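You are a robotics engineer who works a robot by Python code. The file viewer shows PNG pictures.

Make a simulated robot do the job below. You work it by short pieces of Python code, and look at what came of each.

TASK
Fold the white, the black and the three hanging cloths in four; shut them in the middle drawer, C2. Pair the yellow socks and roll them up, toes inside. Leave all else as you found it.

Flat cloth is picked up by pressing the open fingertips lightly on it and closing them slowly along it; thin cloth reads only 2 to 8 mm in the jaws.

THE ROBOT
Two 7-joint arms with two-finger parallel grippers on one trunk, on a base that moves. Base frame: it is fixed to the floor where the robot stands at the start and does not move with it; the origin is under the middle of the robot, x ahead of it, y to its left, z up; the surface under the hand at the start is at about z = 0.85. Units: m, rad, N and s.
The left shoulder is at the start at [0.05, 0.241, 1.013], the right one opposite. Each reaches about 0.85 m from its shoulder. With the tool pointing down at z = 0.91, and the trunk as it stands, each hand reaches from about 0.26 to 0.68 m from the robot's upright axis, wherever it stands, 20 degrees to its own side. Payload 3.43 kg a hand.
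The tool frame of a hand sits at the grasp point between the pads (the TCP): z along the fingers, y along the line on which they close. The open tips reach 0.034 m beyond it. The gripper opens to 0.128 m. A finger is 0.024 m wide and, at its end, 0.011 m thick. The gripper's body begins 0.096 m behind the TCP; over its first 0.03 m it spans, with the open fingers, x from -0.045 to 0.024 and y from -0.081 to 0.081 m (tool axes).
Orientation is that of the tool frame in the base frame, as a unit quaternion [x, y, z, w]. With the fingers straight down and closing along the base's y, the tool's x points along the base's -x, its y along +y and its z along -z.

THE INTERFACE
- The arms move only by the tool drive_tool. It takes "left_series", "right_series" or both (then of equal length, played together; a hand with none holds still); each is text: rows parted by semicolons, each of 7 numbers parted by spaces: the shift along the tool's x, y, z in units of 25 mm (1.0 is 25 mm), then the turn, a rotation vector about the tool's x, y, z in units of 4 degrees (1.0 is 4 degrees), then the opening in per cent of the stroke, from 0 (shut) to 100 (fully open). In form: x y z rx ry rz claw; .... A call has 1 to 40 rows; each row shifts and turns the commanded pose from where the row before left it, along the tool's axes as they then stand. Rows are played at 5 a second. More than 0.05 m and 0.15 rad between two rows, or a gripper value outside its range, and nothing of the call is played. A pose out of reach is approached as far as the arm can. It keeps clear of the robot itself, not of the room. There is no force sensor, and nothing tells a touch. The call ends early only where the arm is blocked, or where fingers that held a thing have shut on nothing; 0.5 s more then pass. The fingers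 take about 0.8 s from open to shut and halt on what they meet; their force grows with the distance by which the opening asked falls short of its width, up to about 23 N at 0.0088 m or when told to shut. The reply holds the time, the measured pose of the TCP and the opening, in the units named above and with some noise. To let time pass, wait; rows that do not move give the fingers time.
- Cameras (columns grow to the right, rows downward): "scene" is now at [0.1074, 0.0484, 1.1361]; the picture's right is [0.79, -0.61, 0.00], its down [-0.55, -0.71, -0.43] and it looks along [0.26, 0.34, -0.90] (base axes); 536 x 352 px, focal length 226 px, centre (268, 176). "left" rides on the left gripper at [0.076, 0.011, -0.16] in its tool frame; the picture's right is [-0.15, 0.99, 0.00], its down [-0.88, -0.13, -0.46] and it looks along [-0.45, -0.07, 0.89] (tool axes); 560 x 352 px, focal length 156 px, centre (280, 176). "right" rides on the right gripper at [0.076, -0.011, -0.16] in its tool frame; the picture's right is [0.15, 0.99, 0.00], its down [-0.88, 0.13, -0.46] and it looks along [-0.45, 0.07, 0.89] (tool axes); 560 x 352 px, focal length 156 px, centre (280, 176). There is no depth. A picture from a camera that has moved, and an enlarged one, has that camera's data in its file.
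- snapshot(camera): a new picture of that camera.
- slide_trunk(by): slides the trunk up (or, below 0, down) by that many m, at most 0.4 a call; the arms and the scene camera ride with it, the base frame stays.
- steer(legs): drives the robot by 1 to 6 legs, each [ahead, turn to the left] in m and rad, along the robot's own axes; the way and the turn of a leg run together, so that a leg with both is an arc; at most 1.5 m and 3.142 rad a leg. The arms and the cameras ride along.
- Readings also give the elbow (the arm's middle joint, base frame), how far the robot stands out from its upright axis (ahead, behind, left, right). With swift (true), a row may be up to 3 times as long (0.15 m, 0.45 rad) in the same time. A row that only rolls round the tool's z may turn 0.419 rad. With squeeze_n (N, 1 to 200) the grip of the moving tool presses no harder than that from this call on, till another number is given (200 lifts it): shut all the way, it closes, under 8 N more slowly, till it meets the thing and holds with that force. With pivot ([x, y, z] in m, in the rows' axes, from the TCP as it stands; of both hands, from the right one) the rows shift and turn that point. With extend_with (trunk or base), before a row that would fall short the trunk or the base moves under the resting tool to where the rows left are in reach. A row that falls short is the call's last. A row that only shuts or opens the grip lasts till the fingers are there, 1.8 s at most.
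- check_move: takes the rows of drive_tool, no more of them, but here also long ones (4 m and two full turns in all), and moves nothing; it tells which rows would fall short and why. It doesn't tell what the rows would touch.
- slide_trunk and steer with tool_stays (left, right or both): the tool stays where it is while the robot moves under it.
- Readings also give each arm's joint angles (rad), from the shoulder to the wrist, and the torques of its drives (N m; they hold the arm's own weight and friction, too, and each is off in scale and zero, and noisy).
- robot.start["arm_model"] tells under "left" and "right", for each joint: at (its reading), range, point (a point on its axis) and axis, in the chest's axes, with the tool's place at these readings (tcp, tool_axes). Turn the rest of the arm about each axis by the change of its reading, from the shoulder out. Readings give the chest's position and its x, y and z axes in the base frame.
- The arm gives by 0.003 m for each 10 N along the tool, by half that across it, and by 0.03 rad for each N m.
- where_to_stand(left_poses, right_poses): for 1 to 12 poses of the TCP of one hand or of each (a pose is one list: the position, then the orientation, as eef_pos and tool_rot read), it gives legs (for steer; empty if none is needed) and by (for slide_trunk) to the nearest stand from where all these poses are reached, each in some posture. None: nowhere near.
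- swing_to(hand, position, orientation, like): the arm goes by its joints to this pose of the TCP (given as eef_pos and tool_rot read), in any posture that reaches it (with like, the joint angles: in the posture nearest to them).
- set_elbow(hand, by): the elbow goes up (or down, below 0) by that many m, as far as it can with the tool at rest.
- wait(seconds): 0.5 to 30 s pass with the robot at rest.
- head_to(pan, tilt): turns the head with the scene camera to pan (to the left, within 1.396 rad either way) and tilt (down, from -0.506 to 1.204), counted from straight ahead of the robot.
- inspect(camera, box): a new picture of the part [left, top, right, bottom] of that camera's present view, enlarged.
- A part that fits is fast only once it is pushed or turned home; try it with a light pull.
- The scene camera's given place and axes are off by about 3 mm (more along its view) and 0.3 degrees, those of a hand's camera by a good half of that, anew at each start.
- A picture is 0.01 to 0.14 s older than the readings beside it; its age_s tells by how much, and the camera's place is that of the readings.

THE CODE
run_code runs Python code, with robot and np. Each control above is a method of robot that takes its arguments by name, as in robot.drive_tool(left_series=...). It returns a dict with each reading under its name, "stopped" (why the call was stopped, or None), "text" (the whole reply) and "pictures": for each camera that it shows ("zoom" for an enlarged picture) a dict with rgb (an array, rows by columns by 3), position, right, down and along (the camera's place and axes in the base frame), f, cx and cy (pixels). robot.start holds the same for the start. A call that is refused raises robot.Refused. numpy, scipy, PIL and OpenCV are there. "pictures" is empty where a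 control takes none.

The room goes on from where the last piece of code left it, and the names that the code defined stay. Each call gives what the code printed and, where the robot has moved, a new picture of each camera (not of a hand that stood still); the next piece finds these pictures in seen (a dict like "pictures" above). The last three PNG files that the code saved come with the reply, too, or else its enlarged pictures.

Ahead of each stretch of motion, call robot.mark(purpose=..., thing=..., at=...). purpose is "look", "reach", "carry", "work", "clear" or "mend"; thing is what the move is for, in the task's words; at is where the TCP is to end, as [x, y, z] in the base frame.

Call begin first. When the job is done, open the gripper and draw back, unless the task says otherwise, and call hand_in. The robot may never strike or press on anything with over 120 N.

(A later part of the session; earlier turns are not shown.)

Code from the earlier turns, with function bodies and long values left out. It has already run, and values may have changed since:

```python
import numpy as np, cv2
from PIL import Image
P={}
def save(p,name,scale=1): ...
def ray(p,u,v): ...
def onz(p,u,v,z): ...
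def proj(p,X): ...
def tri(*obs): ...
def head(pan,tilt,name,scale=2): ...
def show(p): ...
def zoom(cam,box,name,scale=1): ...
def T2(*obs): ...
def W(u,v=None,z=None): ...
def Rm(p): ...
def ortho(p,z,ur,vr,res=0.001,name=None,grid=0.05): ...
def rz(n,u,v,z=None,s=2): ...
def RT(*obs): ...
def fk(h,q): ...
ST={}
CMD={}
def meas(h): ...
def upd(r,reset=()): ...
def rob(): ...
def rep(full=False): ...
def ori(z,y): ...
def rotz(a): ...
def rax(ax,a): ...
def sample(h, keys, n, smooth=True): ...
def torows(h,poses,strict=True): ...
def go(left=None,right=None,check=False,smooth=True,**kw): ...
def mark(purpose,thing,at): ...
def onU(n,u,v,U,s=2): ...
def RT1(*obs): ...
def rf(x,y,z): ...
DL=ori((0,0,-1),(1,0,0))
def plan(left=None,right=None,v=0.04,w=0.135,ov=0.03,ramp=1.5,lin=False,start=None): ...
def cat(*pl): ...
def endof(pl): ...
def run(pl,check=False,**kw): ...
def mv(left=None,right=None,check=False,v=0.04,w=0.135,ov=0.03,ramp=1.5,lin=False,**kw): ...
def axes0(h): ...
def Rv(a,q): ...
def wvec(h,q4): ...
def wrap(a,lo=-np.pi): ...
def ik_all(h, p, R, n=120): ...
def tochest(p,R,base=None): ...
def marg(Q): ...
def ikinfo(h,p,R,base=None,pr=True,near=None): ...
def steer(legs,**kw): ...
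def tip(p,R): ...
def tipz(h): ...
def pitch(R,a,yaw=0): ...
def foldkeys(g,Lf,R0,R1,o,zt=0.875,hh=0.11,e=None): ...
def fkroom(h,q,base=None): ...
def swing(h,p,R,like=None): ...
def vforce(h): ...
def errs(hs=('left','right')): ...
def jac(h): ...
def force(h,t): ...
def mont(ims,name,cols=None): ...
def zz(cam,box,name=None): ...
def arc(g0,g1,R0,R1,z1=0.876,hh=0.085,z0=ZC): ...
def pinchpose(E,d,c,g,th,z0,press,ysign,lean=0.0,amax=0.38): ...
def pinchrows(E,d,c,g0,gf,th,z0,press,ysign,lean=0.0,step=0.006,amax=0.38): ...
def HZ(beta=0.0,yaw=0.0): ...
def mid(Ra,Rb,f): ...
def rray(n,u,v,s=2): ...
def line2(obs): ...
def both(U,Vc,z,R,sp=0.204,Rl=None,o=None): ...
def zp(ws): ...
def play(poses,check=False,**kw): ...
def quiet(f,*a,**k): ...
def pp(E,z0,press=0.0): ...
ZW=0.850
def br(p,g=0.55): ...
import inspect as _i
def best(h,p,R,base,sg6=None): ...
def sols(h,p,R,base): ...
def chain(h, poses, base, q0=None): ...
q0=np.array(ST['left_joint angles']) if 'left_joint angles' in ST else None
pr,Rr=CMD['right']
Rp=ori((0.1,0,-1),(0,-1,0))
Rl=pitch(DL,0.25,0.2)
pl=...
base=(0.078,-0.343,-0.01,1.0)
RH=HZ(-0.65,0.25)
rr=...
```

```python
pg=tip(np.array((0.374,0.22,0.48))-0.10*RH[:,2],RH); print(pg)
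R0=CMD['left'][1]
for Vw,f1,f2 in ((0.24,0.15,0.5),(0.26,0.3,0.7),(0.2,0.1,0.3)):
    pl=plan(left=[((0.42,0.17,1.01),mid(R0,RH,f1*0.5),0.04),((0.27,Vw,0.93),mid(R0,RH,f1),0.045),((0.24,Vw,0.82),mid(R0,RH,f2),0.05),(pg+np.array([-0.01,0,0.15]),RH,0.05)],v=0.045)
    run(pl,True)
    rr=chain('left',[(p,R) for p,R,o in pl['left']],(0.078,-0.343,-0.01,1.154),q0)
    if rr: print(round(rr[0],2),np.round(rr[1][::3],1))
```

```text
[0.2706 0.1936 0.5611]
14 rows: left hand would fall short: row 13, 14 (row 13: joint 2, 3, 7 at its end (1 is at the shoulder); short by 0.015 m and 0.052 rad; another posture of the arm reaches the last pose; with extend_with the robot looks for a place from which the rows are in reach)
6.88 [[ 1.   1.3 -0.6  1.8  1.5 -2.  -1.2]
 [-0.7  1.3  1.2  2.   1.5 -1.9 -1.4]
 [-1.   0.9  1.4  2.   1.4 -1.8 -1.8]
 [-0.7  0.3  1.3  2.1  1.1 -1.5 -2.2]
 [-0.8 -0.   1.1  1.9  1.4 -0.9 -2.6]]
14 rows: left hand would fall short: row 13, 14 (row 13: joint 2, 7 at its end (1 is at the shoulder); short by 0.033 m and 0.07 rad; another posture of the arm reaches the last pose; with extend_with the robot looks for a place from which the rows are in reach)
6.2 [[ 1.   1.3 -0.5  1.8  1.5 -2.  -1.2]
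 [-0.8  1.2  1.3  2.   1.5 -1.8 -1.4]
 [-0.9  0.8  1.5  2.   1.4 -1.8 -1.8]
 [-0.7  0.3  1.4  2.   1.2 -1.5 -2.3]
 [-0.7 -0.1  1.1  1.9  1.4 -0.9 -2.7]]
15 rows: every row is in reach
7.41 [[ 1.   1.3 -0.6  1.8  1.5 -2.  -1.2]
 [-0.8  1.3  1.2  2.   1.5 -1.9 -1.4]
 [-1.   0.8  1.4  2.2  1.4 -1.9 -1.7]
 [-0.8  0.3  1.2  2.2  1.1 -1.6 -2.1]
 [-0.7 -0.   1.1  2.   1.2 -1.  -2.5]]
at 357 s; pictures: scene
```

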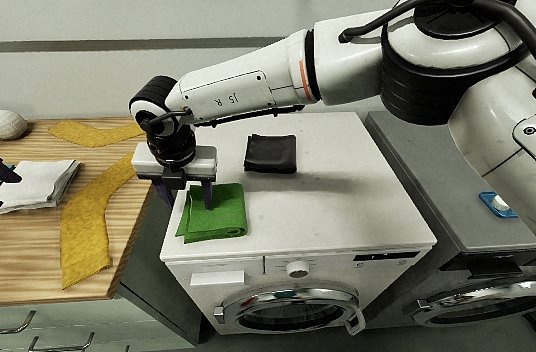

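```python
def nearq(h,p,R,base,like):
    Q,El,d=ik_all(h,*tochest(p,R,base),n=360)
    j=np.argmin(np.linalg.norm(Q-like,axis=1)); return Q[j]
def simswing(h,qa,qb,base,n=9):
    for f in np.linspace(0,1,n):
        p,R,pts=fkroom(h,qa*(1-f)+qb*f,base)
        print('  %.2f tip'%f,np.round(p+0.034*R[:,2],3),'z',np.round(R[:,2],2),'cam',np.round(p+R@np.array([0.076,0.011,-0.16]),2),'wr',np.round(pts[5],2),'el',np.round(pts[3],2))
b1=(0.078,-0.343,-0.01,1.154)
qb=nearq('left',pg+np.array([-0.01,0,0.15]),RH,b1,np.array([0,1.3,-1.5,1.6,2.0,0.9,-1.8])); print(qb)
print('from now'); simswing('left',q0,qb,b1)
pa=np.array((0.33,0.2,1.0)); Ra=pitch(DL,0.15,0.15)
qa=nearq('left',pa,Ra,b1,q0); print(qa); simswing('left',qa,qb,b1)
```

```text
[ 0.0587  1.6019 -1.8027  1.8731  1.9214  1.1667 -1.8096]
from now
  0.00 tip [0.512 0.099 0.996] z [ 0.1   0.   -0.99] cam [0.5  0.17 1.19] wr [0.48 0.1  1.26] el [0.21 0.2  1.19]
  0.12 tip [0.54  0.061 0.909] z [ 0.17 -0.16 -0.97] cam [0.52 0.17 1.09] wr [0.49 0.1  1.17] el [0.21 0.2  1.17]
  0.25 tip [0.548 0.032 0.833] z [ 0.26 -0.3  -0.92] cam [0.52 0.16 0.99] wr [0.48 0.11 1.08] el [0.2  0.2  1.15]
  0.38 tip [0.539 0.018 0.768] z [ 0.36 -0.37 -0.86] cam [0.49 0.16 0.91] wr [0.44 0.12 1.  ] el [0.19 0.2  1.13]
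  0.50 tip [0.515 0.025 0.715] z [ 0.47 -0.37 -0.8 ] cam [0.43 0.17 0.84] wr [0.39 0.12 0.93] el [0.17 0.2  1.13]
  0.62 tip [0.476 0.051 0.677] z [ 0.59 -0.3  -0.75] cam [0.37 0.18 0.8 ] wr [0.32 0.13 0.88] el [0.16 0.21 1.12]
  0.75 tip [0.423 0.093 0.657] z [ 0.68 -0.16 -0.72] cam [0.29 0.2  0.78] wr [0.24 0.14 0.85] el [0.14 0.21 1.13]
  0.88 tip [0.358 0.146 0.66 ] z [ 0.74  0.01 -0.67] cam [0.21 0.22 0.78] wr [0.16 0.14 0.84] el [0.13 0.21 1.13]
  1.00 tip [0.287 0.2   0.691] z [ 0.77  0.2  -0.61] cam [0.12 0.24 0.82] wr [0.08 0.15 0.85] el [0.13 0.21 1.14]
[ 2.0545  2.0328 -1.5877  2.0579  1.5465 -1.8919 -1.394 ]
  0.00 tip [0.335 0.201 0.966] z [ 0.15  0.02 -0.99] cam [0.31 0.27 1.16] wr [0.3  0.19 1.23] el [0.03 0.19 1.1 ]
  0.12 tip [0.394 0.179 0.926] z [ 0.25 -0.05 -0.97] cam [0.35 0.26 1.11] wr [0.33 0.19 1.19] el [0.03 0.19 1.13]
  0.25 tip [0.438 0.153 0.879] z [ 0.35 -0.13 -0.93] cam [0.38 0.25 1.05] wr [0.34 0.19 1.13] el [0.04 0.2  1.15]
  0.38 tip [0.463 0.131 0.829] z [ 0.44 -0.19 -0.88] cam [0.39 0.24 0.99] wr [0.34 0.18 1.07] el [0.06 0.2  1.17]
  0.50 tip [0.468 0.119 0.781] z [ 0.53 -0.21 -0.82] cam [0.38 0.23 0.93] wr [0.32 0.18 1.  ] el [0.08 0.2  1.18]
  0.62 tip [0.453 0.121 0.738] z [ 0.62 -0.18 -0.76] cam [0.34 0.23 0.87] wr [0.29 0.17 0.94] el [0.1  0.21 1.18]
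  0.75 tip [0.417 0.138 0.704] z [ 0.69 -0.09 -0.71] cam [0.28 0.23 0.83] wr [0.23 0.16 0.9 ] el [0.12 0.21 1.17]
  0.88 tip [0.36  0.166 0.686] z [ 0.75  0.04 -0.66] cam [0.21 0.23 0.81] wr [0.16 0.16 0.86] el [0.13 0.21 1.16]
  1.00 tip [0.287 0.2   0.691] z [ 0.77  0.2  -0.61] cam [0.12 0.24 0.82] wr [0.08 0.15 0.85] el [0.13 0.21 1.14]
at 357 s; pictures: none, as the robot has not moved
```

```python
def chk(h,ws,off=(0,0,0),v=0.06,w=0.2,start=None,lab=''):
    off=np.array(off,float)
    pl=plan(**{h:[(np.array(p)+off,R,0.04) for p,R in ws]},v=v,w=w,ramp=0)
    n=len(pl[h])
    if n>40:
        idx=np.unique(np.round(np.linspace(0,n-1,40)).astype(int)); pl={h:[pl[h][i] for i in idx]}
    r=robot.check_move(**{h+'_series':torows(h,pl[h],False)})
    t=r['text']; 
    import re
    m=re.search(r'row (\d+)',t); 
    print(lab,len(pl[h]),t[:170], '' if (m is None or 'every' in t) else np.round(pl[h][int(m.group(1))-1][0]-off,3))
    return 'every' in t
R0=CMD['left'][1]
for dU in (0,0.12,0.25):
  for pit,yaw,roll in ((0.75,0.0,0),(0.75,0.35,0),(0.6,0.35,0),(0.75,0.3,1)):
    RH=HZ(-pit,yaw)@rax((0,0,1),np.pi*roll)
    g=lambda U,b=0: tip(np.array((U+0.012,0.22,0.48))-b*RH[:,2],RH)
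    Rm_=mid(R0,RH,0.35) if not roll else pitch(DL,0.3,0)@rax((0,0,1),np.pi/2)
    ws=[((0.25,0.17,0.78),Rm_),(g(0.362,0.10),RH),(g(0.362),RH),(g(0.18),RH),(g(0.0),RH)]
    chk('left',ws,(dU,0,0.18),lab=str((dU,pit,yaw,roll)))
```

```text
(0, 0.75, 0.0, 0) 17 left hand would fall short: row 6, 7, 8, 9, 10, 12, 13, 14, 15, 16, 17 (row 6: joint 2 at its end (1 is at the shoulder); short by 0.048 m and 0.122 rad; another posture  [0.253 0.189 0.732]
(0, 0.75, 0.35, 0) 17 left hand would fall short: row 6, 7, 8, 9, 10, 11, 12, 13, 14, 15, 16, 17 (row 6: joint 2 at its end (1 is at the shoulder); short by 0.048 m and 0.157 rad; another post [0.253 0.175 0.732]
(0, 0.6, 0.35, 0) 17 left hand would fall short: row 5, 6, 7, 8, 9, 10, 11, 12, 13, 14, 15, 16, 17 (row 5: joint 2 at its end (1 is at the shoulder); short by 0.01 m and 0.017 rad; another po [0.25 0.17 0.78]
(0, 0.75, 0.3, 1) 23 left hand would fall short: row 8, 9, 10, 11, 12, 13, 14, 15, 16, 17, 18, 19, 20, 21, 22, 23 (row 8: joint 7 at its end (1 is at the shoulder); short by 0.016 m and 0.209 [0.25  0.17  0.781]
(0.12, 0.75, 0.0, 0) 15 left hand would fall short: row 9, 10, 13, 14, 15 (row 9: joint 2, 3 at its end (1 is at the shoulder); short by 0.025 m and 0.0 rad; another posture of the arm reaches t [0.331 0.22  0.503]
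(0.12, 0.75, 0.35, 0) 15 every row is in reach 
(0.12, 0.6, 0.35, 0) 15 every row is in reach 
(0.12, 0.75, 0.3, 1) 23 left hand would fall short: row 9, 10, 11, 12, 13 (row 9: joint 7 at its end (1 is at the shoulder); short by 0.018 m and 0.209 rad; another posture of the arm reaches th [0.25  0.174 0.764]
(0.25, 0.75, 0.0, 0) 14 left hand would fall short: row 6 (row 6: the arm can't take that pose from this posture; short by 0.026 m and 0.052 rad; another posture of the arm reaches the last pose [0.284 0.22  0.557]
(0.25, 0.75, 0.35, 0) 13 every row is in reach 
(0.25, 0.6, 0.35, 0) 14 every row is in reach 
(0.25, 0.75, 0.3, 1) 23 left hand would fall short: row 9, 10, 11, 12, 13, 14 (row 9: joint 7 at its end (1 is at the shoulder); short by 0.004 m and 0.052 rad; another posture of the arm reache [0.25  0.174 0.764]
at 357 s; pictures: scene
```

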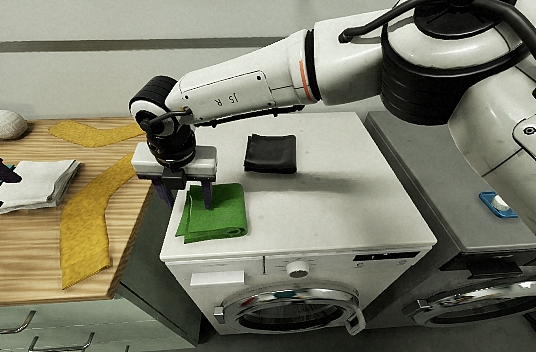

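```python
for dz in (0.065,0.10):
 for dU in (0,0.07,0.12,0.16):
  for pit,yaw in ((0.75,0.35),(0.7,0.5)):
    RH=HZ(-pit,yaw)
    g=lambda U,b=0: tip(np.array((U+0.012,0.215,0.48))-b*RH[:,2],RH)
    ws=[((0.27,0.13,0.85),mid(R0,RH,0.15)),((0.25,0.15,0.70),mid(R0,RH,0.6)),(g(0.362,0.10),RH),(g(0.362),RH),(g(0.22),RH),(g(0.08),RH)]
    chk('left',ws,(dU,0,dz),lab=str((dz,dU,pit,yaw)),v=0.045,w=0.14)
```

```text
(0.065, 0, 0.75, 0.35) 22 left hand would fall short: row 12, 13, 14, 15, 16, 19, 20, 21, 22 (row 12: joint 2, 3 at its end (1 is at the shoulder); short by 0.041 m and 0.087 rad; another posture  [0.264 0.168 0.617]
(0.065, 0, 0.7, 0.5) 22 left hand would fall short: row 11, 12, 13, 14, 15, 16, 20, 21, 22 (row 11: joint 2, 3 at its end (1 is at the shoulder); short by 0.015 m and 0.035 rad; another posture  [0.254 0.154 0.657]
(0.065, 0.07, 0.75, 0.35) 20 every row is in reach 
(0.065, 0.07, 0.7, 0.5) 20 every row is in reach 
(0.065, 0.12, 0.75, 0.35) 19 every row is in reach 
(0.065, 0.12, 0.7, 0.5) 19 every row is in reach 
(0.065, 0.16, 0.75, 0.35) 19 every row is in reach 
(0.065, 0.16, 0.7, 0.5) 19 every row is in reach 
(0.1, 0, 0.75, 0.35) 21 left hand would fall short: row 12, 13, 14, 15, 18, 19, 20, 21 (row 12: joint 2, 3 at its end (1 is at the shoulder); short by 0.044 m and 0.105 rad; another posture of t [0.274 0.176 0.589]
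(0.1, 0, 0.7, 0.5) 21 left hand would fall short: row 7, 11, 12, 13, 14, 15, 19, 20, 21 (row 7: joint 2, 4 at its end (1 is at the shoulder); short by 0.01 m and 0.035 rad; another posture of  [0.259 0.137 0.806]
(0.1, 0.07, 0.75, 0.35) 20 left hand would fall short: row 10, 11, 12, 13, 14, 18 (row 10: joint 2, 3 at its end (1 is at the shoulder); short by 0.015 m and 0.035 rad; another posture of the arm r [0.264 0.168 0.619]
(0.1, 0.07, 0.7, 0.5) 20 every row is in reach 
(0.1, 0.12, 0.75, 0.35) 19 every row is in reach 
(0.1, 0.12, 0.7, 0.5) 19 every row is in reach 
(0.1, 0.16, 0.75, 0.35) 18 every row is in reach 
(0.1, 0.16, 0.7, 0.5) 18 every row is in reach
at 357 s; pictures: scene
```

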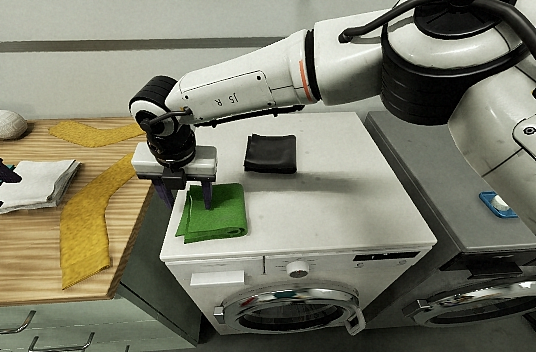

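```python
pr,Rr=CMD['right']; Rp=ori((0.2,0.1,-1),(0,-1,0))
pl=plan(right=[(pr+np.array([-0.003,-0.012,0.055]),Rr,0.07),((0.55,-0.36,1.04),mid(Rr,Rp,0.6),0.07),((0.56,-0.58,1.09),Rp,0.07)],v=0.045)
r=run(pl,True)
if 'every row' in r['text']:
    mark('clear','green cloth',(0.56,-0.58,1.09)); run(pl)
    P['s']=robot.snapshot(camera='scene')['pictures']['scene']
    zoom('scene',(160,110,340,260),'z1')
    mark('reach','handle of drawer C2',(0.35,0.21,0.50))
    steer([[-0.14,0]])
    r=robot.slide_trunk(by=-0.065); upd(r,('left','right'))
    head(0.75,0.95,'s'); rep()
```

```text
12 rows: every row is in reach
[]
t 362.6 stopped None robot(U,V,hd) [-0.0583 -0.3386 -0.012 ] chest z 1.0891 out [0.55, 0.28, 0.6, 0.53]
  left p [0.3724 0.1016 0.9651] err mm [0. 0. 0.] rot err [0. 0. 0.] gap 0.041 elbow [0.074 0.2   1.124]
     q [2.037, 1.358, -1.758, 1.751, 1.672, -1.724, -1.168] tau [6.31, -4.59, 6.13, -0.65, -0.29, 0.3, -0.03]
  right p [ 0.4213 -0.5792  1.0253] err mm [0. 0. 0.] rot err [0. 0. 0.] gap 0.07 elbow [ 0.151 -0.802  1.232]
     q [2.318, 0.845, -2.03, 1.747, -1.155, 1.407, 0.782] tau [11.96, -5.67, 9.51, -1.9, -0.19, -0.34, -0.15]
at 364 s; pictures: scene, right, left, z1.png, s.png
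```

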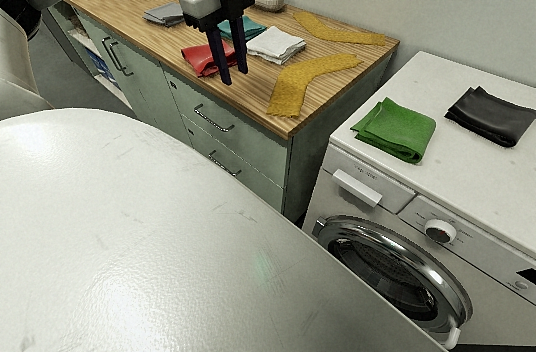

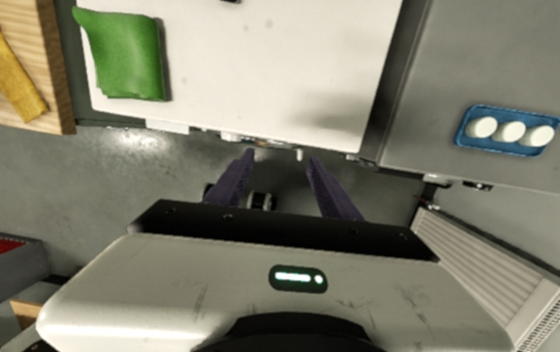

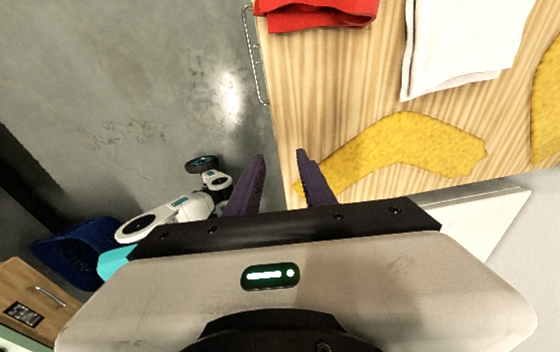

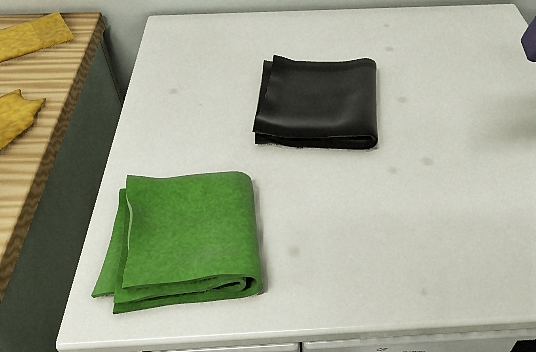

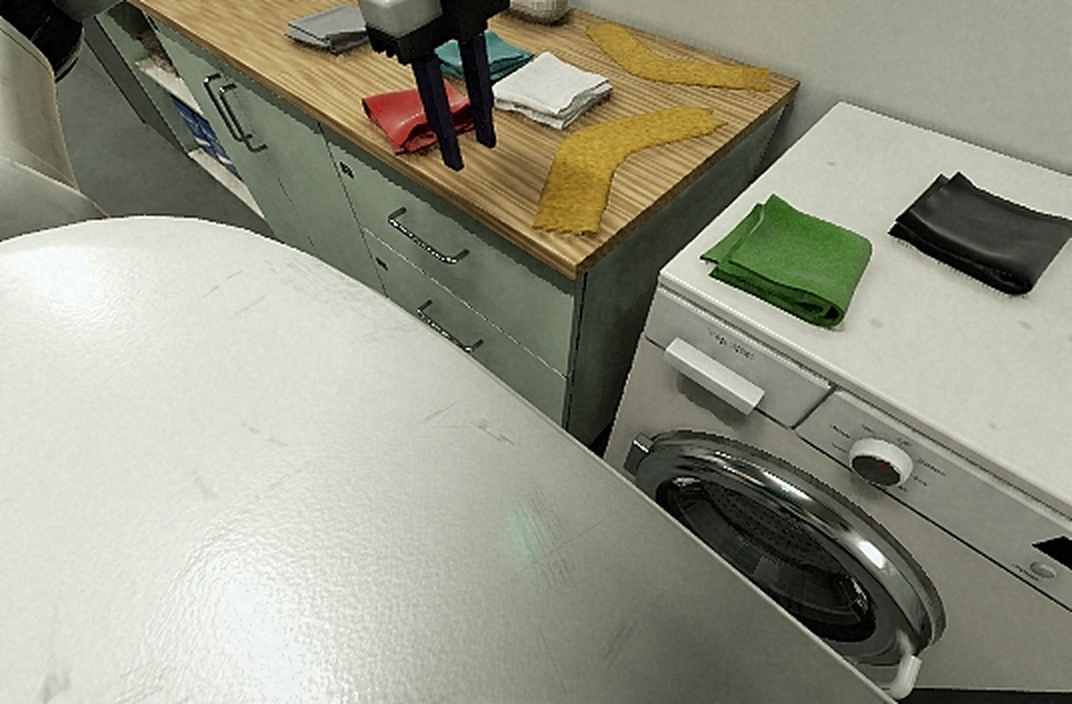

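```python
R0=CMD['left'][1]; RH=HZ(-0.7,0.35)
HB=np.array((0.362,0.225,0.49))
g=lambda dU=0,b=0: tip(HB+np.array((dU,0,0))+(0.018-b)*RH[:,2],RH)
ws=[((0.29,0.12,0.89),mid(R0,RH,0.15),0.04),((0.255,0.16,0.72),mid(R0,RH,0.6),0.04),(g(0,0.08),RH,0.04)]
pl=plan(left=ws,v=0.045)
pl2=plan(left=[(g(),RH),(g(-0.4),RH)],start=endof(pl),lin=True)
r=run(cat(pl,pl2),True)
r=run(pl,True)
if 'every row' in r['text']:
    mark('reach','handle of drawer C2',g()); run(pl); rep()
    P['l']=robot.snapshot(camera='left')['pictures']['left']; save(P['l'],'l',2)
    zoom('scene',(150,90,300,200),'z1')
```

```text
26 rows: every row is in reach
12 rows: every row is in reach
t 367.5 stopped None robot(U,V,hd) [-0.0583 -0.3386 -0.012 ] chest z 1.0884 out [0.55, 0.28, 0.59, 0.53]
  left p [0.2934 0.1992 0.551 ] err mm [ 0.3 -0.6 -0.8] rot err [-0.003  0.    -0.004] gap 0.041 elbow [0.084 0.185 0.997]
     q [0.862, 1.208, -2.29, 1.517, -0.744, -0.86, 1.244] tau [3.68, 8.41, 1.65, -0.26, -0.48, -1.18, -0.02]
  right p [ 0.4214 -0.5794  1.0245] err mm [ 0.1 -0.1 -0.8] rot err [0. 0. 0.] gap 0.07 elbow [ 0.151 -0.802  1.231]
     q [2.318, 0.845, -2.032, 1.747, -1.155, 1.407, 0.782] tau [11.92, -5.8, 10.02, -2.28, -0.07, -0.12, -0.09]
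at 367 s; pictures: scene, left, l.png, z1.png
```

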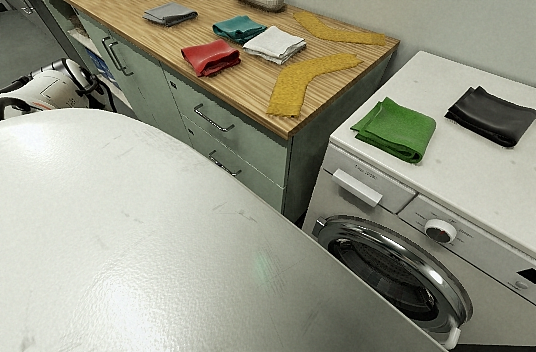

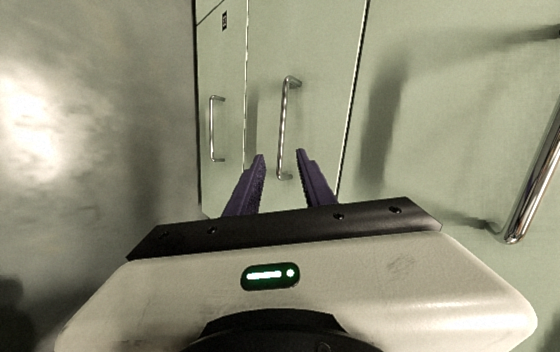

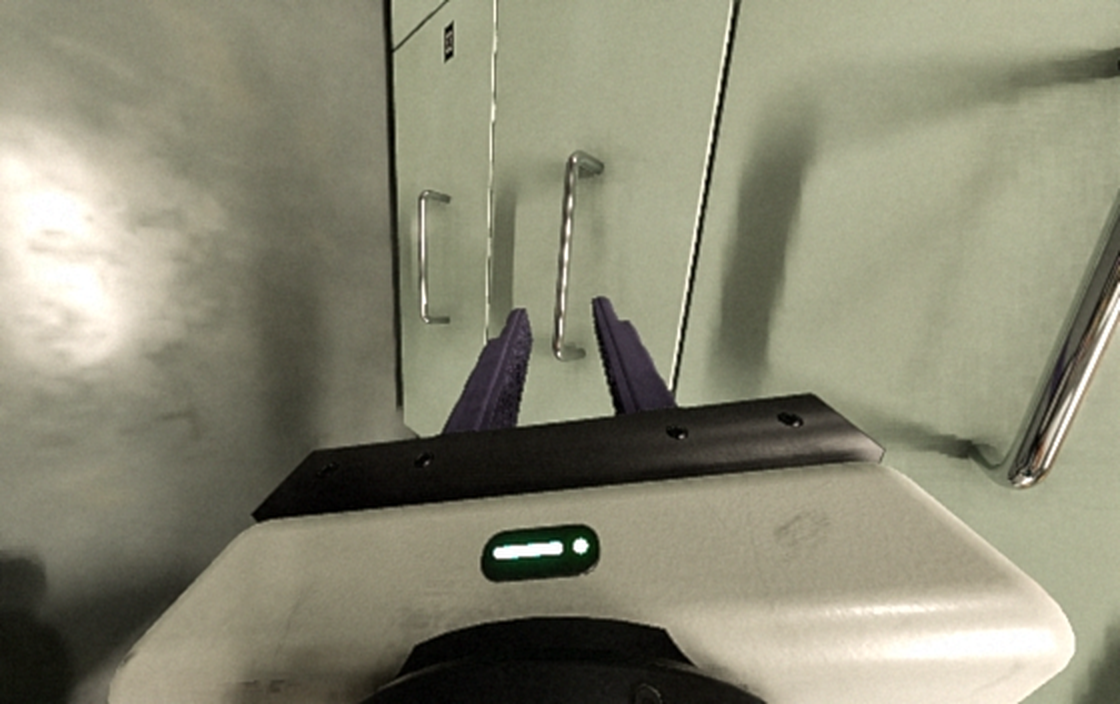

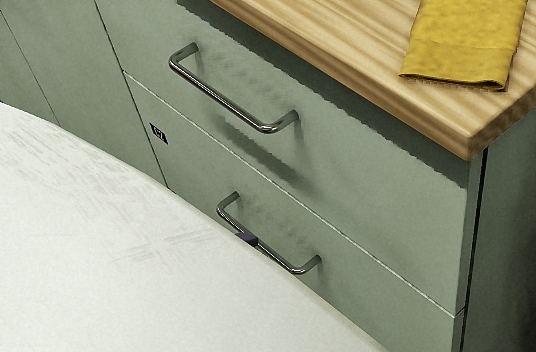

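```python
print(RT1(('l',598,167,2),('z1',237,194,1)))
print(RT1(('l',580,353,2),('z1',318,258,1)))
print(RT1(('l',573,160,2),('z1',220,209,1)))
print(RT1(('l',558,352,2),('z1',297,272,1)))
def projR(n,p,s=1):
    q=P[n]; X=W(p)-q['position']; a=X@q['along']; return np.round(s*np.array([q['cx']+q['f']*(X@q['right'])/a,q['cy']+q['f']*(X@q['down'])/a]),1)
for V in (0.19,0.225,0.31): print(projR('l',(0.362,V,0.49),2),projR('z1',(0.362,V,0.49)))
```

```text
(array([0.4034, 0.3318, 0.4841]), array([0.0033, 0.0033]))
(array([0.4013, 0.1672, 0.4859]), array([0.0022, 0.0022]))
(array([0.3705, 0.3276, 0.4833]), array([0.0026, 0.0026]))
(array([0.3689, 0.1715, 0.4848]), array([0.0024, 0.0024]))
[556.5 334.3] [282.6 263.1]
[559.8 293. ] [264.2 248.3]
[568.5 182.2] [221.7 214.3]
at 367 s; pictures: none, as the robot has not moved
```

```python
HB=np.array((0.368,0.228,0.485)); Rb=HZ(-0.68); RH=rax(Rb[:,1],0.27*np.sign(np.cross(Rb[:,1],Rb[:,2])[1]))@Rb; print(np.round(RH,2))
g=lambda dU=0,b=0: tip(HB+np.array((dU,0,0))+(0.015-b)*RH[:,2],RH)
pl=plan(left=[(g(0,0.035),RH,0.032),(g(),RH,0.026)],v=0.02)
cl={'left':[(g(),RH,0.0)]}
pp=plan(left=[(g(-0.27),RH,0.0)],start=endof(cl),v=0.022,ramp=2.5)
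r=run(cat(pl,cl,pp),True)
if 'every row' in r['text']:
    run(cat(pl,cl)); errs(['left'])
    if 0.005<ST['left_finger_gap']<0.018:
        mark('work','drawer C2: pull open',g(-0.27)); run(pp); errs(['left'])
    P['l']=robot.snapshot(camera='left')['pictures']['left']; save(P['l'],'l',2)
    P['s']=robot.snapshot(camera='scene')['pictures']['scene']; save(P['s'],'s',2)
```

```text
[[-0.21  0.63  0.75]
 [ 0.96 -0.    0.27]
 [ 0.17  0.78 -0.61]]
22 rows: every row is in reach
   left tip [0.3804 0.232  0.4766] err [1.1 0.  0.5] rot [-0.003 -0.007  0.004] gap 0.0098 tau [4.55, 9.09, 1.12, -1.29, -0.16, -0.23, -0.14]
   left tip [0.1103 0.2308 0.4764] err [ 1.  -1.1  0.4] rot [-0.007 -0.008  0.002] gap 0.0098 tau [-2.91, 12.56, -2.91, 0.35, 0.85, 0.36, -0.23]
at 373 s; pictures: scene, left, l.png, s.png
```

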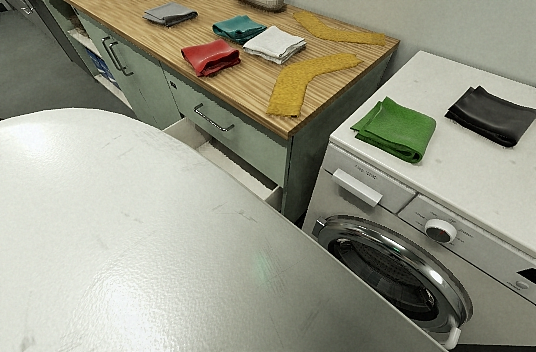

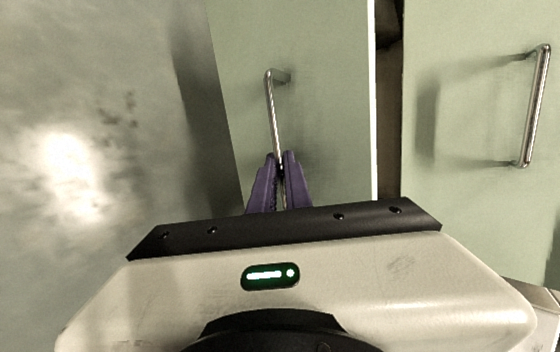

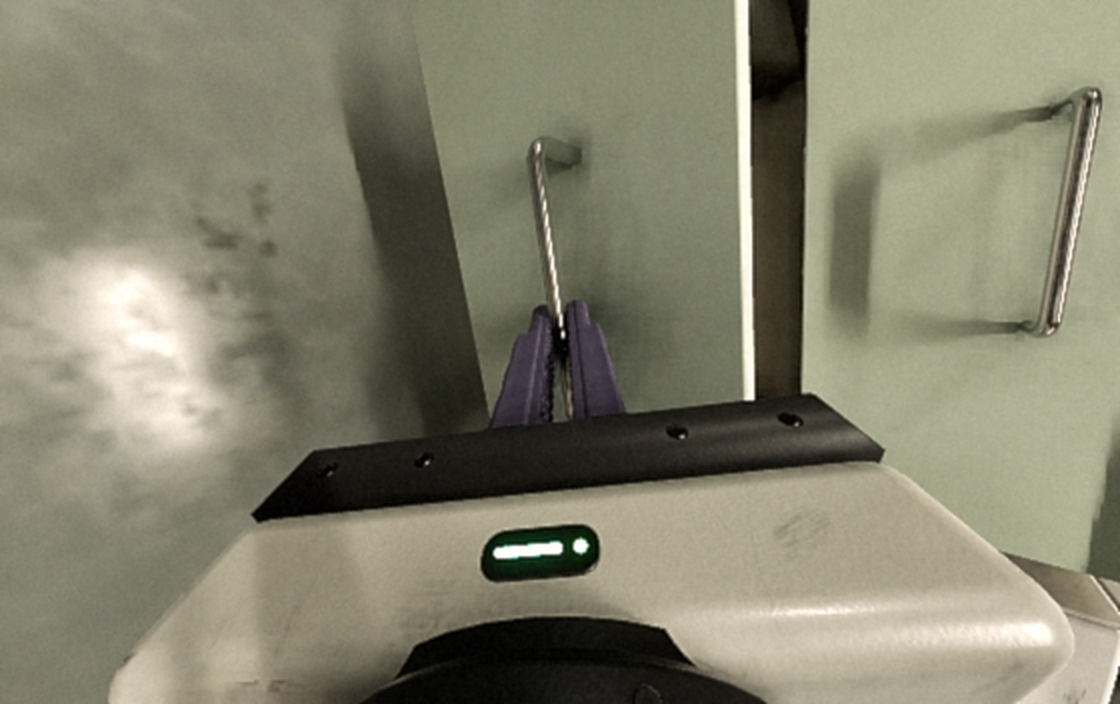

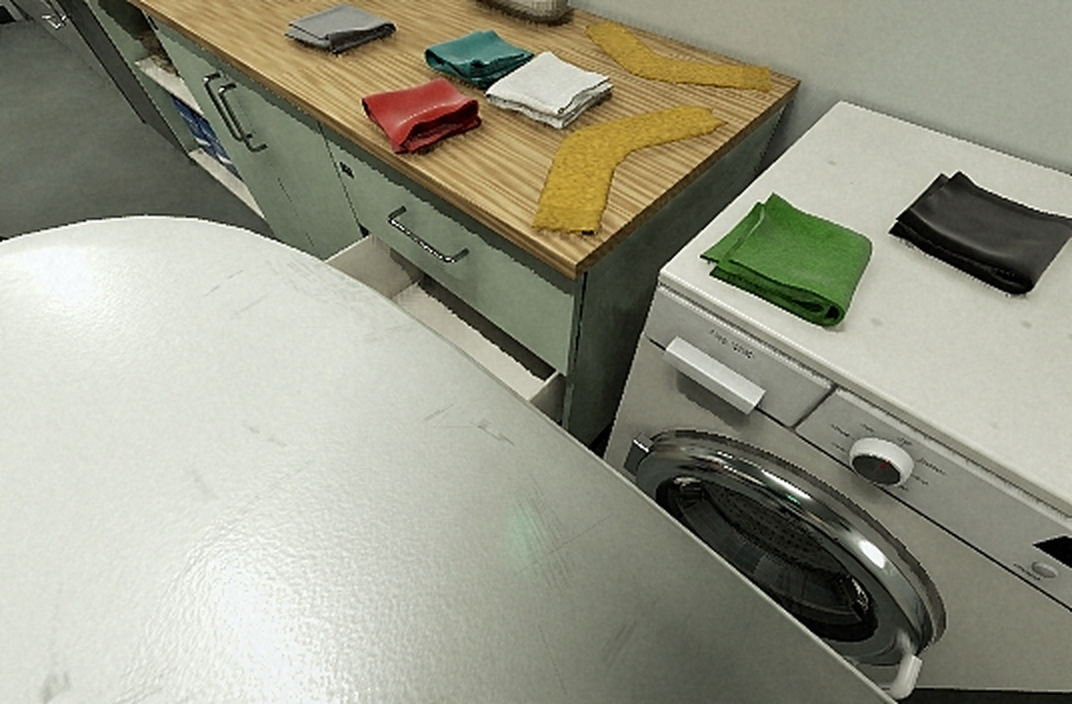

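```python
zoom('scene',(155,105,295,225),'z1',1)
im=P['z1']['rgb']; print(im.shape)
Image.fromarray(br(P['z1']) if not isinstance(br(P['z1']),dict) else br(P['z1'])['rgb']).resize((im.shape[1]*2,im.shape[0]*2),Image.BICUBIC).save('z1b.png')
```

```text
(352, 536, 3)
at 373 s; pictures: z1.png, z1b.png
```

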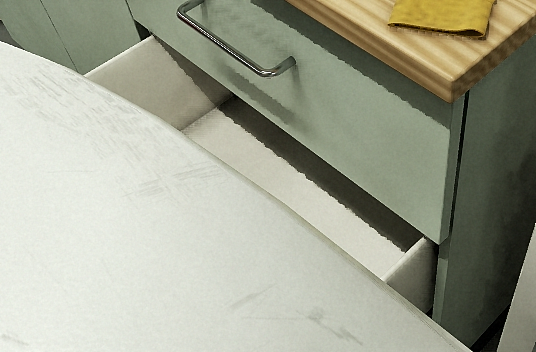

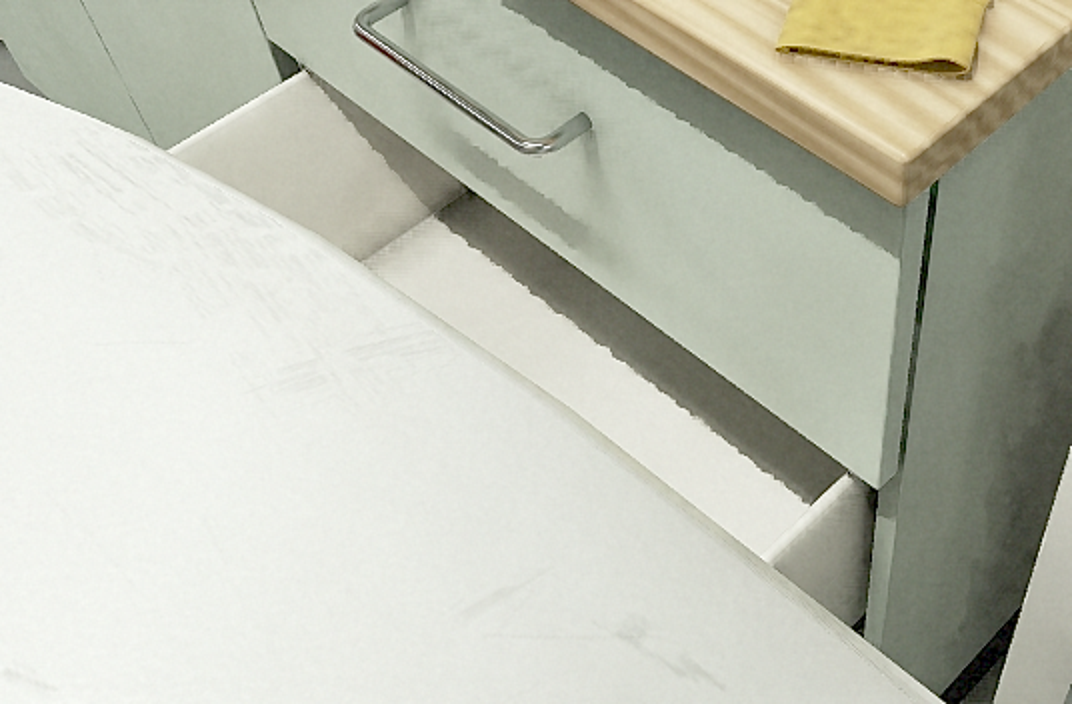

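```python
def onV(n,u,v,V,s=2):
    o,d=ray(P[n],u/s,v/s);o=Rm(o);d=Rm(d);return o+d*(V-o[1])/d[1]
# wall tops: far (left) wall, near (right) wall ; symmetric about V=0.25
for z in (0.54,0.55,0.56,0.57):
    print(z,np.round(rz('z1',240,113,z),3),np.round(rz('z1',810,517,z),3))
for V in (0.50,0.51,0.52): print(V,np.round(onV('z1',400,238,V),3),np.round(onV('z1',465,195,V),3))
print(onU('z1',878,487,0.401),onU('z1',268,40,0.401))
```

```text
0.54 [0.356 0.536 0.54 ] [ 0.38  -0.022  0.54 ]
0.55 [0.352 0.524 0.55 ] [ 0.375 -0.026  0.55 ]
0.56 [0.348 0.512 0.56 ] [ 0.37 -0.03  0.56]
0.57 [0.343 0.5   0.57 ] [ 0.366 -0.033  0.57 ]
0.5 [0.429 0.5   0.371] [0.502 0.5   0.37 ]
0.51 [0.434 0.51  0.36 ] [0.508 0.51  0.359]
0.52 [0.439 0.52  0.35 ] [0.513 0.52  0.348]
[ 0.401  -0.054   0.5828] [0.401  0.5437 0.5775]
at 373 s; pictures: none, as the robot has not moved
```

```python
zoom('scene',(335,70,536,200),'z1',1)
ortho('z1',ZW+0.012,(0.42,0.90),(-0.55,-0.10),0.0006,'o1')
E=(0.553,-0.313)
for lean in (-0.25,-0.33,-0.4):
    p0,Rg,g0=pinchpose(E,(0,1),0.045,0.075,0.015,ZW,0.0,-1,lean)
    pc,Rc=CMD['left']
    ws=[(pc-0.02*Rc[:,2],Rc,0.035),(pc-0.07*Rc[:,2]+[0,0,0.02],Rc,0.04),((0.13,0.17,0.73),mid(Rc,DL,0.6),0.05),((0.25,0.10,0.90),mid(DL,Rg,0.15),0.06),((0.40,-0.08,0.99),mid(DL,Rg,0.6),0.07),(p0+[0,0,0.06],Rg,0.075)]
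    pl=plan(left=ws,v=0.045)
    pd=plan(left=[(p0,Rg,0.075)],start=endof(pl),v=0.03)
    pr={'left':pinchrows(E,(0,1),0.045,0.075,0.02,0.015,ZW,0.0,-1,lean)}
    print(lean); run(cat(pl,pd,pr),True)
```

```text
-0.25
41 rows: left hand would fall short: row 21, 22, 23, 24, 25, 26, 27, 28, 29, 30, 31, 32, 33, 34, 35, 36, 37, 38, 39, 40 (row 21: joint 1, 2 at its end (1 is at the shoulder); short by 0.04 m and 0.087 rad; another posture of the arm reaches the last pose; with extend_with the robot looks for a place from which the rows are in reach)
-0.33
41 rows: left hand would fall short: row 21, 22, 23, 24, 25, 26, 27, 28, 29, 30, 31, 32, 33, 34, 35, 36, 37, 38, 39, 40 (row 21: joint 1, 2 at its end (1 is at the shoulder); short by 0.032 m and 0.07 rad; another posture of the arm reaches the last pose; with extend_with the robot looks for a place from which the rows are in reach)
-0.4
41 rows: left hand would fall short: row 21, 22, 23, 24, 25, 26, 27, 28, 29, 30, 31, 32, 33, 34, 35, 36, 37, 38, 39, 40 (row 21: joint 1, 2 at its end (1 is at the shoulder); short by 0.026 m and 0.052 rad; another posture of the arm reaches the last pose; with extend_with the robot looks for a place from which the rows are in reach)
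at 373 s; pictures: scene, z1.png, o1.png
```

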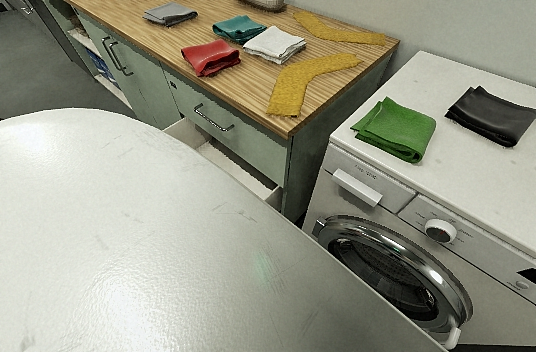

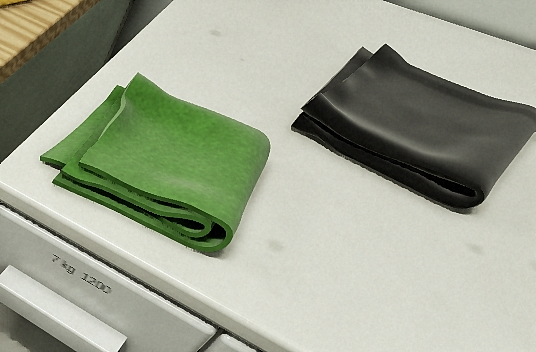

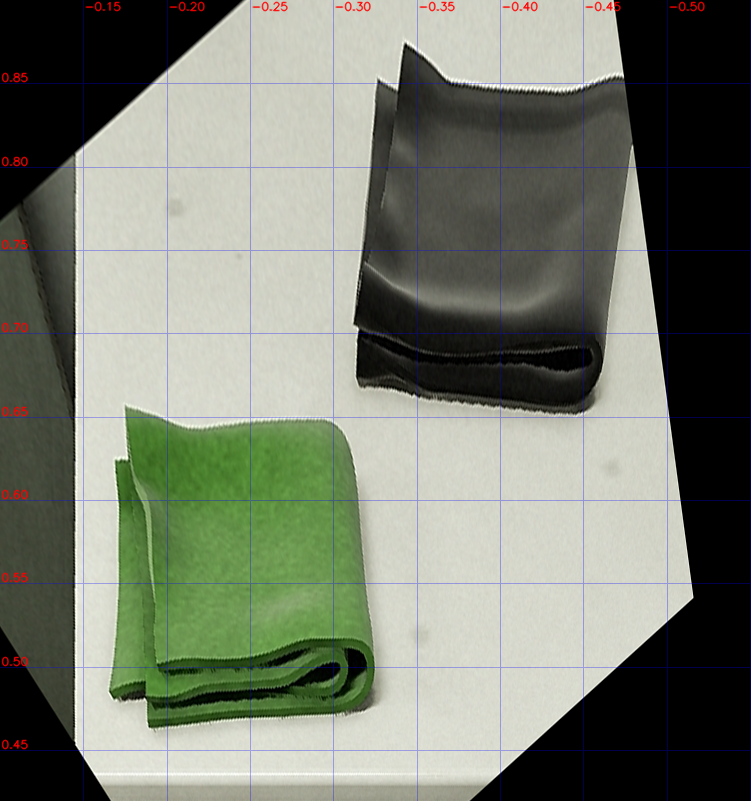

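```python
rep()
lean=-0.3
p0,Rg,g0=pinchpose(E,(0,1),0.045,0.075,0.015,ZW,0.0,-1,lean)
ikinfo('left',p0,Rg)
pc,Rc=CMD['left']
pre=[(pc-0.02*Rc[:,2],Rc),(pc-0.06*Rc[:,2]+[0,0,0.03],Rc)]
for lab,ws in {
 'a':[((0.15,0.20,0.70),Rc),((0.30,0.16,0.76),mid(Rc,DL,0.6)),((0.30,0.06,0.92),mid(DL,Rg,0.15)),((0.42,-0.08,0.99),mid(DL,Rg,0.6))],
 'b':[((0.14,0.17,0.70),Rc),((0.27,0.02,0.78),mid(Rc,Rg,0.4)),((0.32,-0.15,0.92),mid(Rc,Rg,0.7)),((0.44,-0.25,0.99),Rg)],
 'c':[((0.14,0.17,0.70),Rc),((0.27,0.02,0.76),Rc),((0.32,-0.15,0.92),mid(Rc,Rg,0.5)),((0.44,-0.25,0.99),Rg)],
 'd':[((0.14,0.17,0.70),mid(Rc,DL,0.4)),((0.25,0.0,0.72),mid(Rc,DL,0.8)),((0.30,-0.15,0.90),mid(DL,Rg,0.5)),((0.44,-0.25,0.99),Rg)],
 }.items():
    chk('left',pre+ws+[(p0+[0,0,0.06],Rg),(p0,Rg)],lab=lab,v=0.045,w=0.14)
```

```text
t 373.1 stopped None robot(U,V,hd) [-0.0583 -0.3386 -0.012 ] chest z 1.0878 out [0.55, 0.28, 0.61, 0.53]
  left p [0.0847 0.2218 0.4969] err mm [ 1.  -1.1  0.4] rot err [-0.007 -0.008  0.002] gap 0.0098 elbow [0.012 0.163 0.92 ]
     q [0.159, 1.052, -2.149, 1.208, -0.984, -1.309, 1.422] tau [-2.91, 12.56, -2.91, 0.35, 0.85, 0.36, -0.23]
  right p [ 0.4214 -0.5796  1.0243] err mm [ 0.1 -0.3 -1. ] rot err [0. 0. 0.] gap 0.07 elbow [ 0.151 -0.802  1.23 ]
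     q [2.318, 0.843, -2.03, 1.745, -1.155, 1.408, 0.782] tau [12.67, -6.47, 10.01, -2.34, -0.05, -0.09, -0.14]
left [ 0.543 -0.311  0.894] d=0.541 margin 0.46 [ 1.7   0.06 -1.69  1.1  -1.76  1.53  1.02] elbow [0.36 0.24 0.04] n 42
left [ 0.543 -0.311  0.894] d=0.541 margin 0.46 [ 1.7   0.06 -1.69  1.1   1.38 -1.53 -2.12] elbow [0.36 0.24 0.04] n 51
a 29 left hand would fall short: row 24, 25, 26, 27, 28, 29 (row 24: joint 1, 2 at its end (1 is at the shoulder); short by 0.043 m and 0.087 rad; another posture of the arm r [ 0.483 -0.19   0.984]
b 26 left hand would fall short: row 11, 12, 13, 14, 15, 16, 17, 18, 19 (row 11: joint 4 at its end (1 is at the shoulder); short by 0.006 m and 0.017 rad; another posture of  [0.246 0.062 0.759]
c 29 left hand would fall short: row 12, 13, 14, 15, 16, 17, 18, 19, 20, 21, 22, 23 (row 12: joint 4 at its end (1 is at the shoulder); short by 0.039 m and 0.052 rad; another [0.275 0.007 0.768]
d 28 every row is in reach
at 373 s; pictures: scene
```

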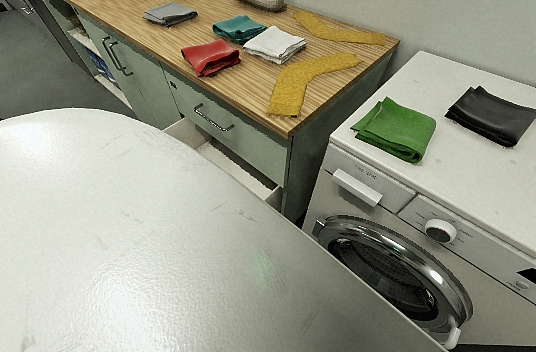

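```python
E=(0.553,-0.315); DG=(0.07,1)
p0,Rg,g0=pinchpose(E,DG,0.045,0.075,0.015,ZW,0.0,-1,lean)
op={'left':[(pc,Rc,0.028)]}
ws=[(pc-0.025*Rc[:,2],Rc,0.032),(pc-0.06*Rc[:,2]+[0,0,0.035],Rc,0.04),((0.12,0.17,0.705),mid(Rc,DL,0.4),0.045),((0.23,0.0,0.73),mid(Rc,DL,0.8),0.05),((0.29,-0.16,0.90),mid(DL,Rg,0.5),0.06),((0.43,-0.26,0.985),Rg,0.07),(p0+[-0.005,0,0.05],Rg,0.075)]
pl=cat(op,plan(left=ws,v=0.045,start=endof(op)))
pd=plan(left=[(p0,Rg,0.075)],start=endof(pl),v=0.03)
pr={'left':pinchrows(E,DG,0.045,0.075,0.02,0.015,ZW,0.0,-1,lean)}
r=run(cat(pl,pd,pr),True)
if 'every row' in r['text']:
    mark('clear','handle of drawer C2',ws[2][0]); run({'left':pl['left'][:9]}) if False else None
    mark('reach','green cloth',p0); run(pl); rep()
    zoom('left',(170,40,390,220),'z2'); head(0.15,0.8,'s')
```

```text
44 rows: every row is in reach
t 380.1 stopped None robot(U,V,hd) [-0.0583 -0.3386 -0.012 ] chest z 1.0885 out [0.64, 0.28, 0.31, 0.53]
  left p [ 0.538  -0.3125  0.9429] err mm [-0.2 -0.6 -1.1] rot err [ 0.001 -0.001 -0.001] gap 0.0748 elbow [ 0.298 -0.098  1.149]
     q [1.772, 0.077, -1.642, 1.11, 1.431, -1.58, -2.204] tau [12.83, 1.53, 5.47, -1.26, -0.75, 0.22, -0.01]
  right p [ 0.4214 -0.5792  1.0245] err mm [ 0.1  0.1 -0.8] rot err [-0.002 -0.002 -0.   ] gap 0.07 elbow [ 0.151 -0.802  1.231]
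     q [2.318, 0.843, -2.032, 1.747, -1.155, 1.407, 0.782] tau [12.16, -5.07, 9.22, -2.4, -0.09, -0.21, -0.23]
at 381 s; pictures: scene, left, z2.png, s.png
```

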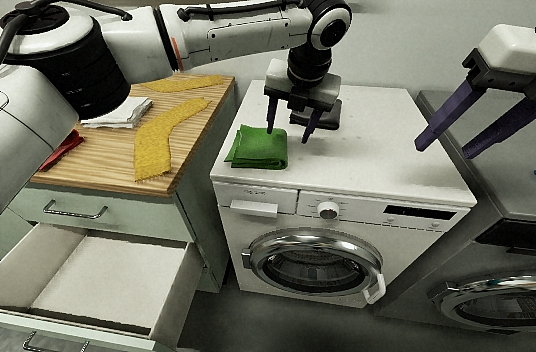

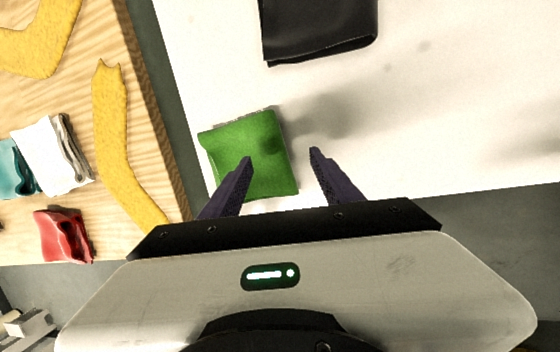

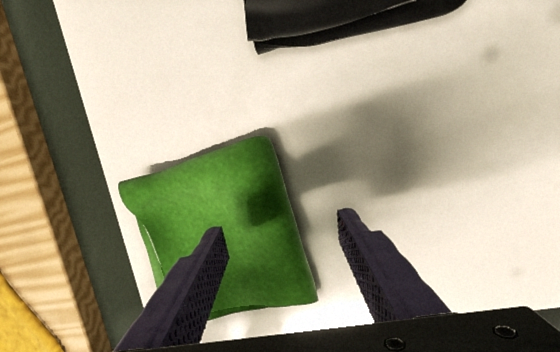

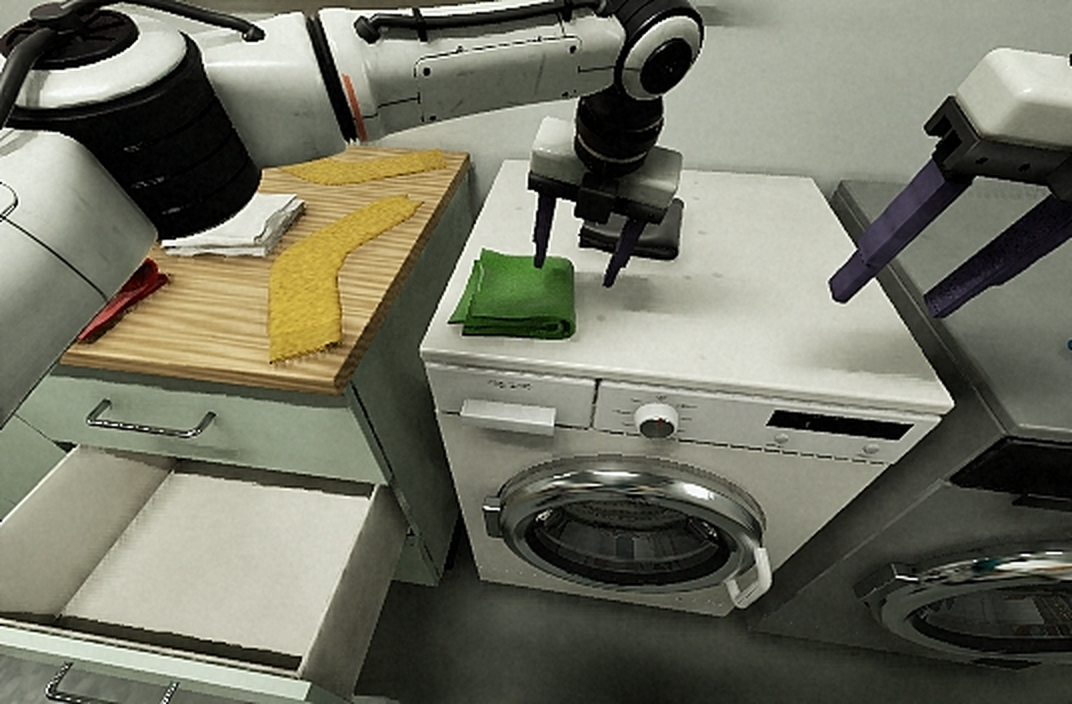

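```python
ortho('z2',ZW+0.014,(0.44,0.70),(-0.40,-0.13),0.0005,'o1')
zoom('scene',(210,90,330,180),'z1')
print('floor corners',[np.round(rz('s',u,v,0.36),3) for u,v in((62,613),(175,472),(368,497),(296,657))])
print('tops',[np.round(rz('s',u,v,0.555),3) for u,v in((80,447),(0,520),(375,487),(303,668))])
print('front top',[np.round(rz('s',u,v,0.58),3) for u,v in((0,622),(308,682),(306,698))])
print(np.round(rz('s',572,336,ZW+0.003),3),np.round(rz('s',462,333,ZW+0.003),3))
```

```text
floor corners [array([0.195, 0.514, 0.36 ]), array([0.469, 0.507, 0.36 ]), array([0.471, 0.074, 0.36 ]), array([0.19 , 0.081, 0.36 ])]
tops [array([0.406, 0.518, 0.555]), array([0.272, 0.531, 0.555]), array([ 0.404, -0.02 ,  0.555]), array([ 0.158, -0.025,  0.555])]
front top [array([0.148, 0.372, 0.58 ]), array([ 0.144, -0.048,  0.58 ]), array([ 0.129, -0.054,  0.58 ])]
[ 0.49  -0.317  0.853] [ 0.477 -0.183  0.853]
at 381 s; pictures: o1.png, z1.png
```

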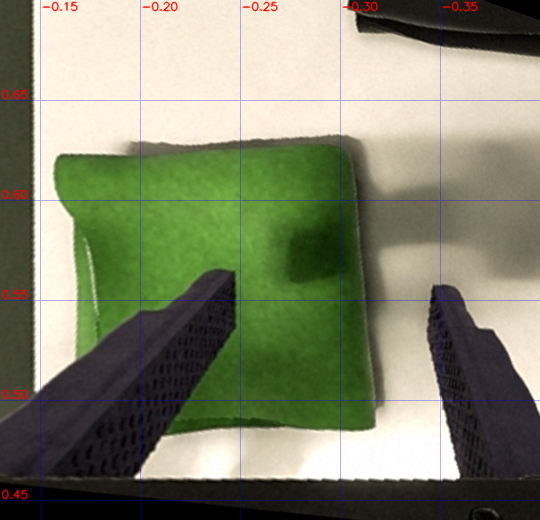

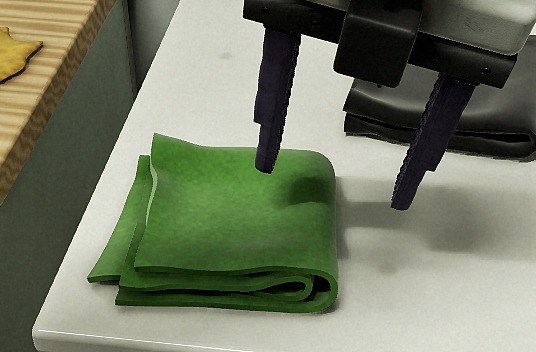

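```python
def spinerows(E,d,c,g0,gf,th,z0,ysign,lean,amax=0.45,step=0.006,press=0.0):
    n=int(np.ceil((g0-gf)/step)); gs=np.linspace(g0,gf,n+1)[1:]; o=list(gs[1:])+[gf-0.006]; ps=[]
    for g_,oo in zip(gs,o):
        p,R,_=pinchpose(E,d,c,g_,th,z0,press,ysign,lean,amax)
        lift=max(0,th-np.sin(amax)*(g_+0.011))
        ps.append((p+[0,0,lift],R,oo))
    return ps+[(ps[-1][0],ps[-1][1],0.0)]
E=(0.556,-0.311); DG=(0.08,1)
p0,Rg,g0=pinchpose(E,DG,0.05,0.072,0.016,ZW,0.0,-1,lean)
pd=plan(left=[(p0,Rg,0.072)],v=0.015)
pr={'left':spinerows(E,DG,0.05,0.072,0.02,0.016,ZW,-1,lean)}
r=run(cat(pd,pr),True)
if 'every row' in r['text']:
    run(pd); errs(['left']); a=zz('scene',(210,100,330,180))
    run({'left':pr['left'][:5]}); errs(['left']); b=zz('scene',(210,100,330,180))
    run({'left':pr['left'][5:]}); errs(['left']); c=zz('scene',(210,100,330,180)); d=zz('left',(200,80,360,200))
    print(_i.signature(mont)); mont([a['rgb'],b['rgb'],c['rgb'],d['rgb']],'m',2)
```

```text
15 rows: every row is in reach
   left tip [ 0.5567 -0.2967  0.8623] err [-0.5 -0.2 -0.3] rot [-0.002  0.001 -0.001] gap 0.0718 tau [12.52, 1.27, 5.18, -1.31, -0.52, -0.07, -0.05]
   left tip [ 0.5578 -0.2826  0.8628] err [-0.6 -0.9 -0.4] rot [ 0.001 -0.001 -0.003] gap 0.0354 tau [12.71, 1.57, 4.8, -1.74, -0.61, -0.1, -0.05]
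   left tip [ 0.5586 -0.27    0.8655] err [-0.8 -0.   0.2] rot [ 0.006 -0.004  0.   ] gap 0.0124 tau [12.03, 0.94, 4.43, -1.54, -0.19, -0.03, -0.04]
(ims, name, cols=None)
at 387 s; pictures: scene, left, m.png
```

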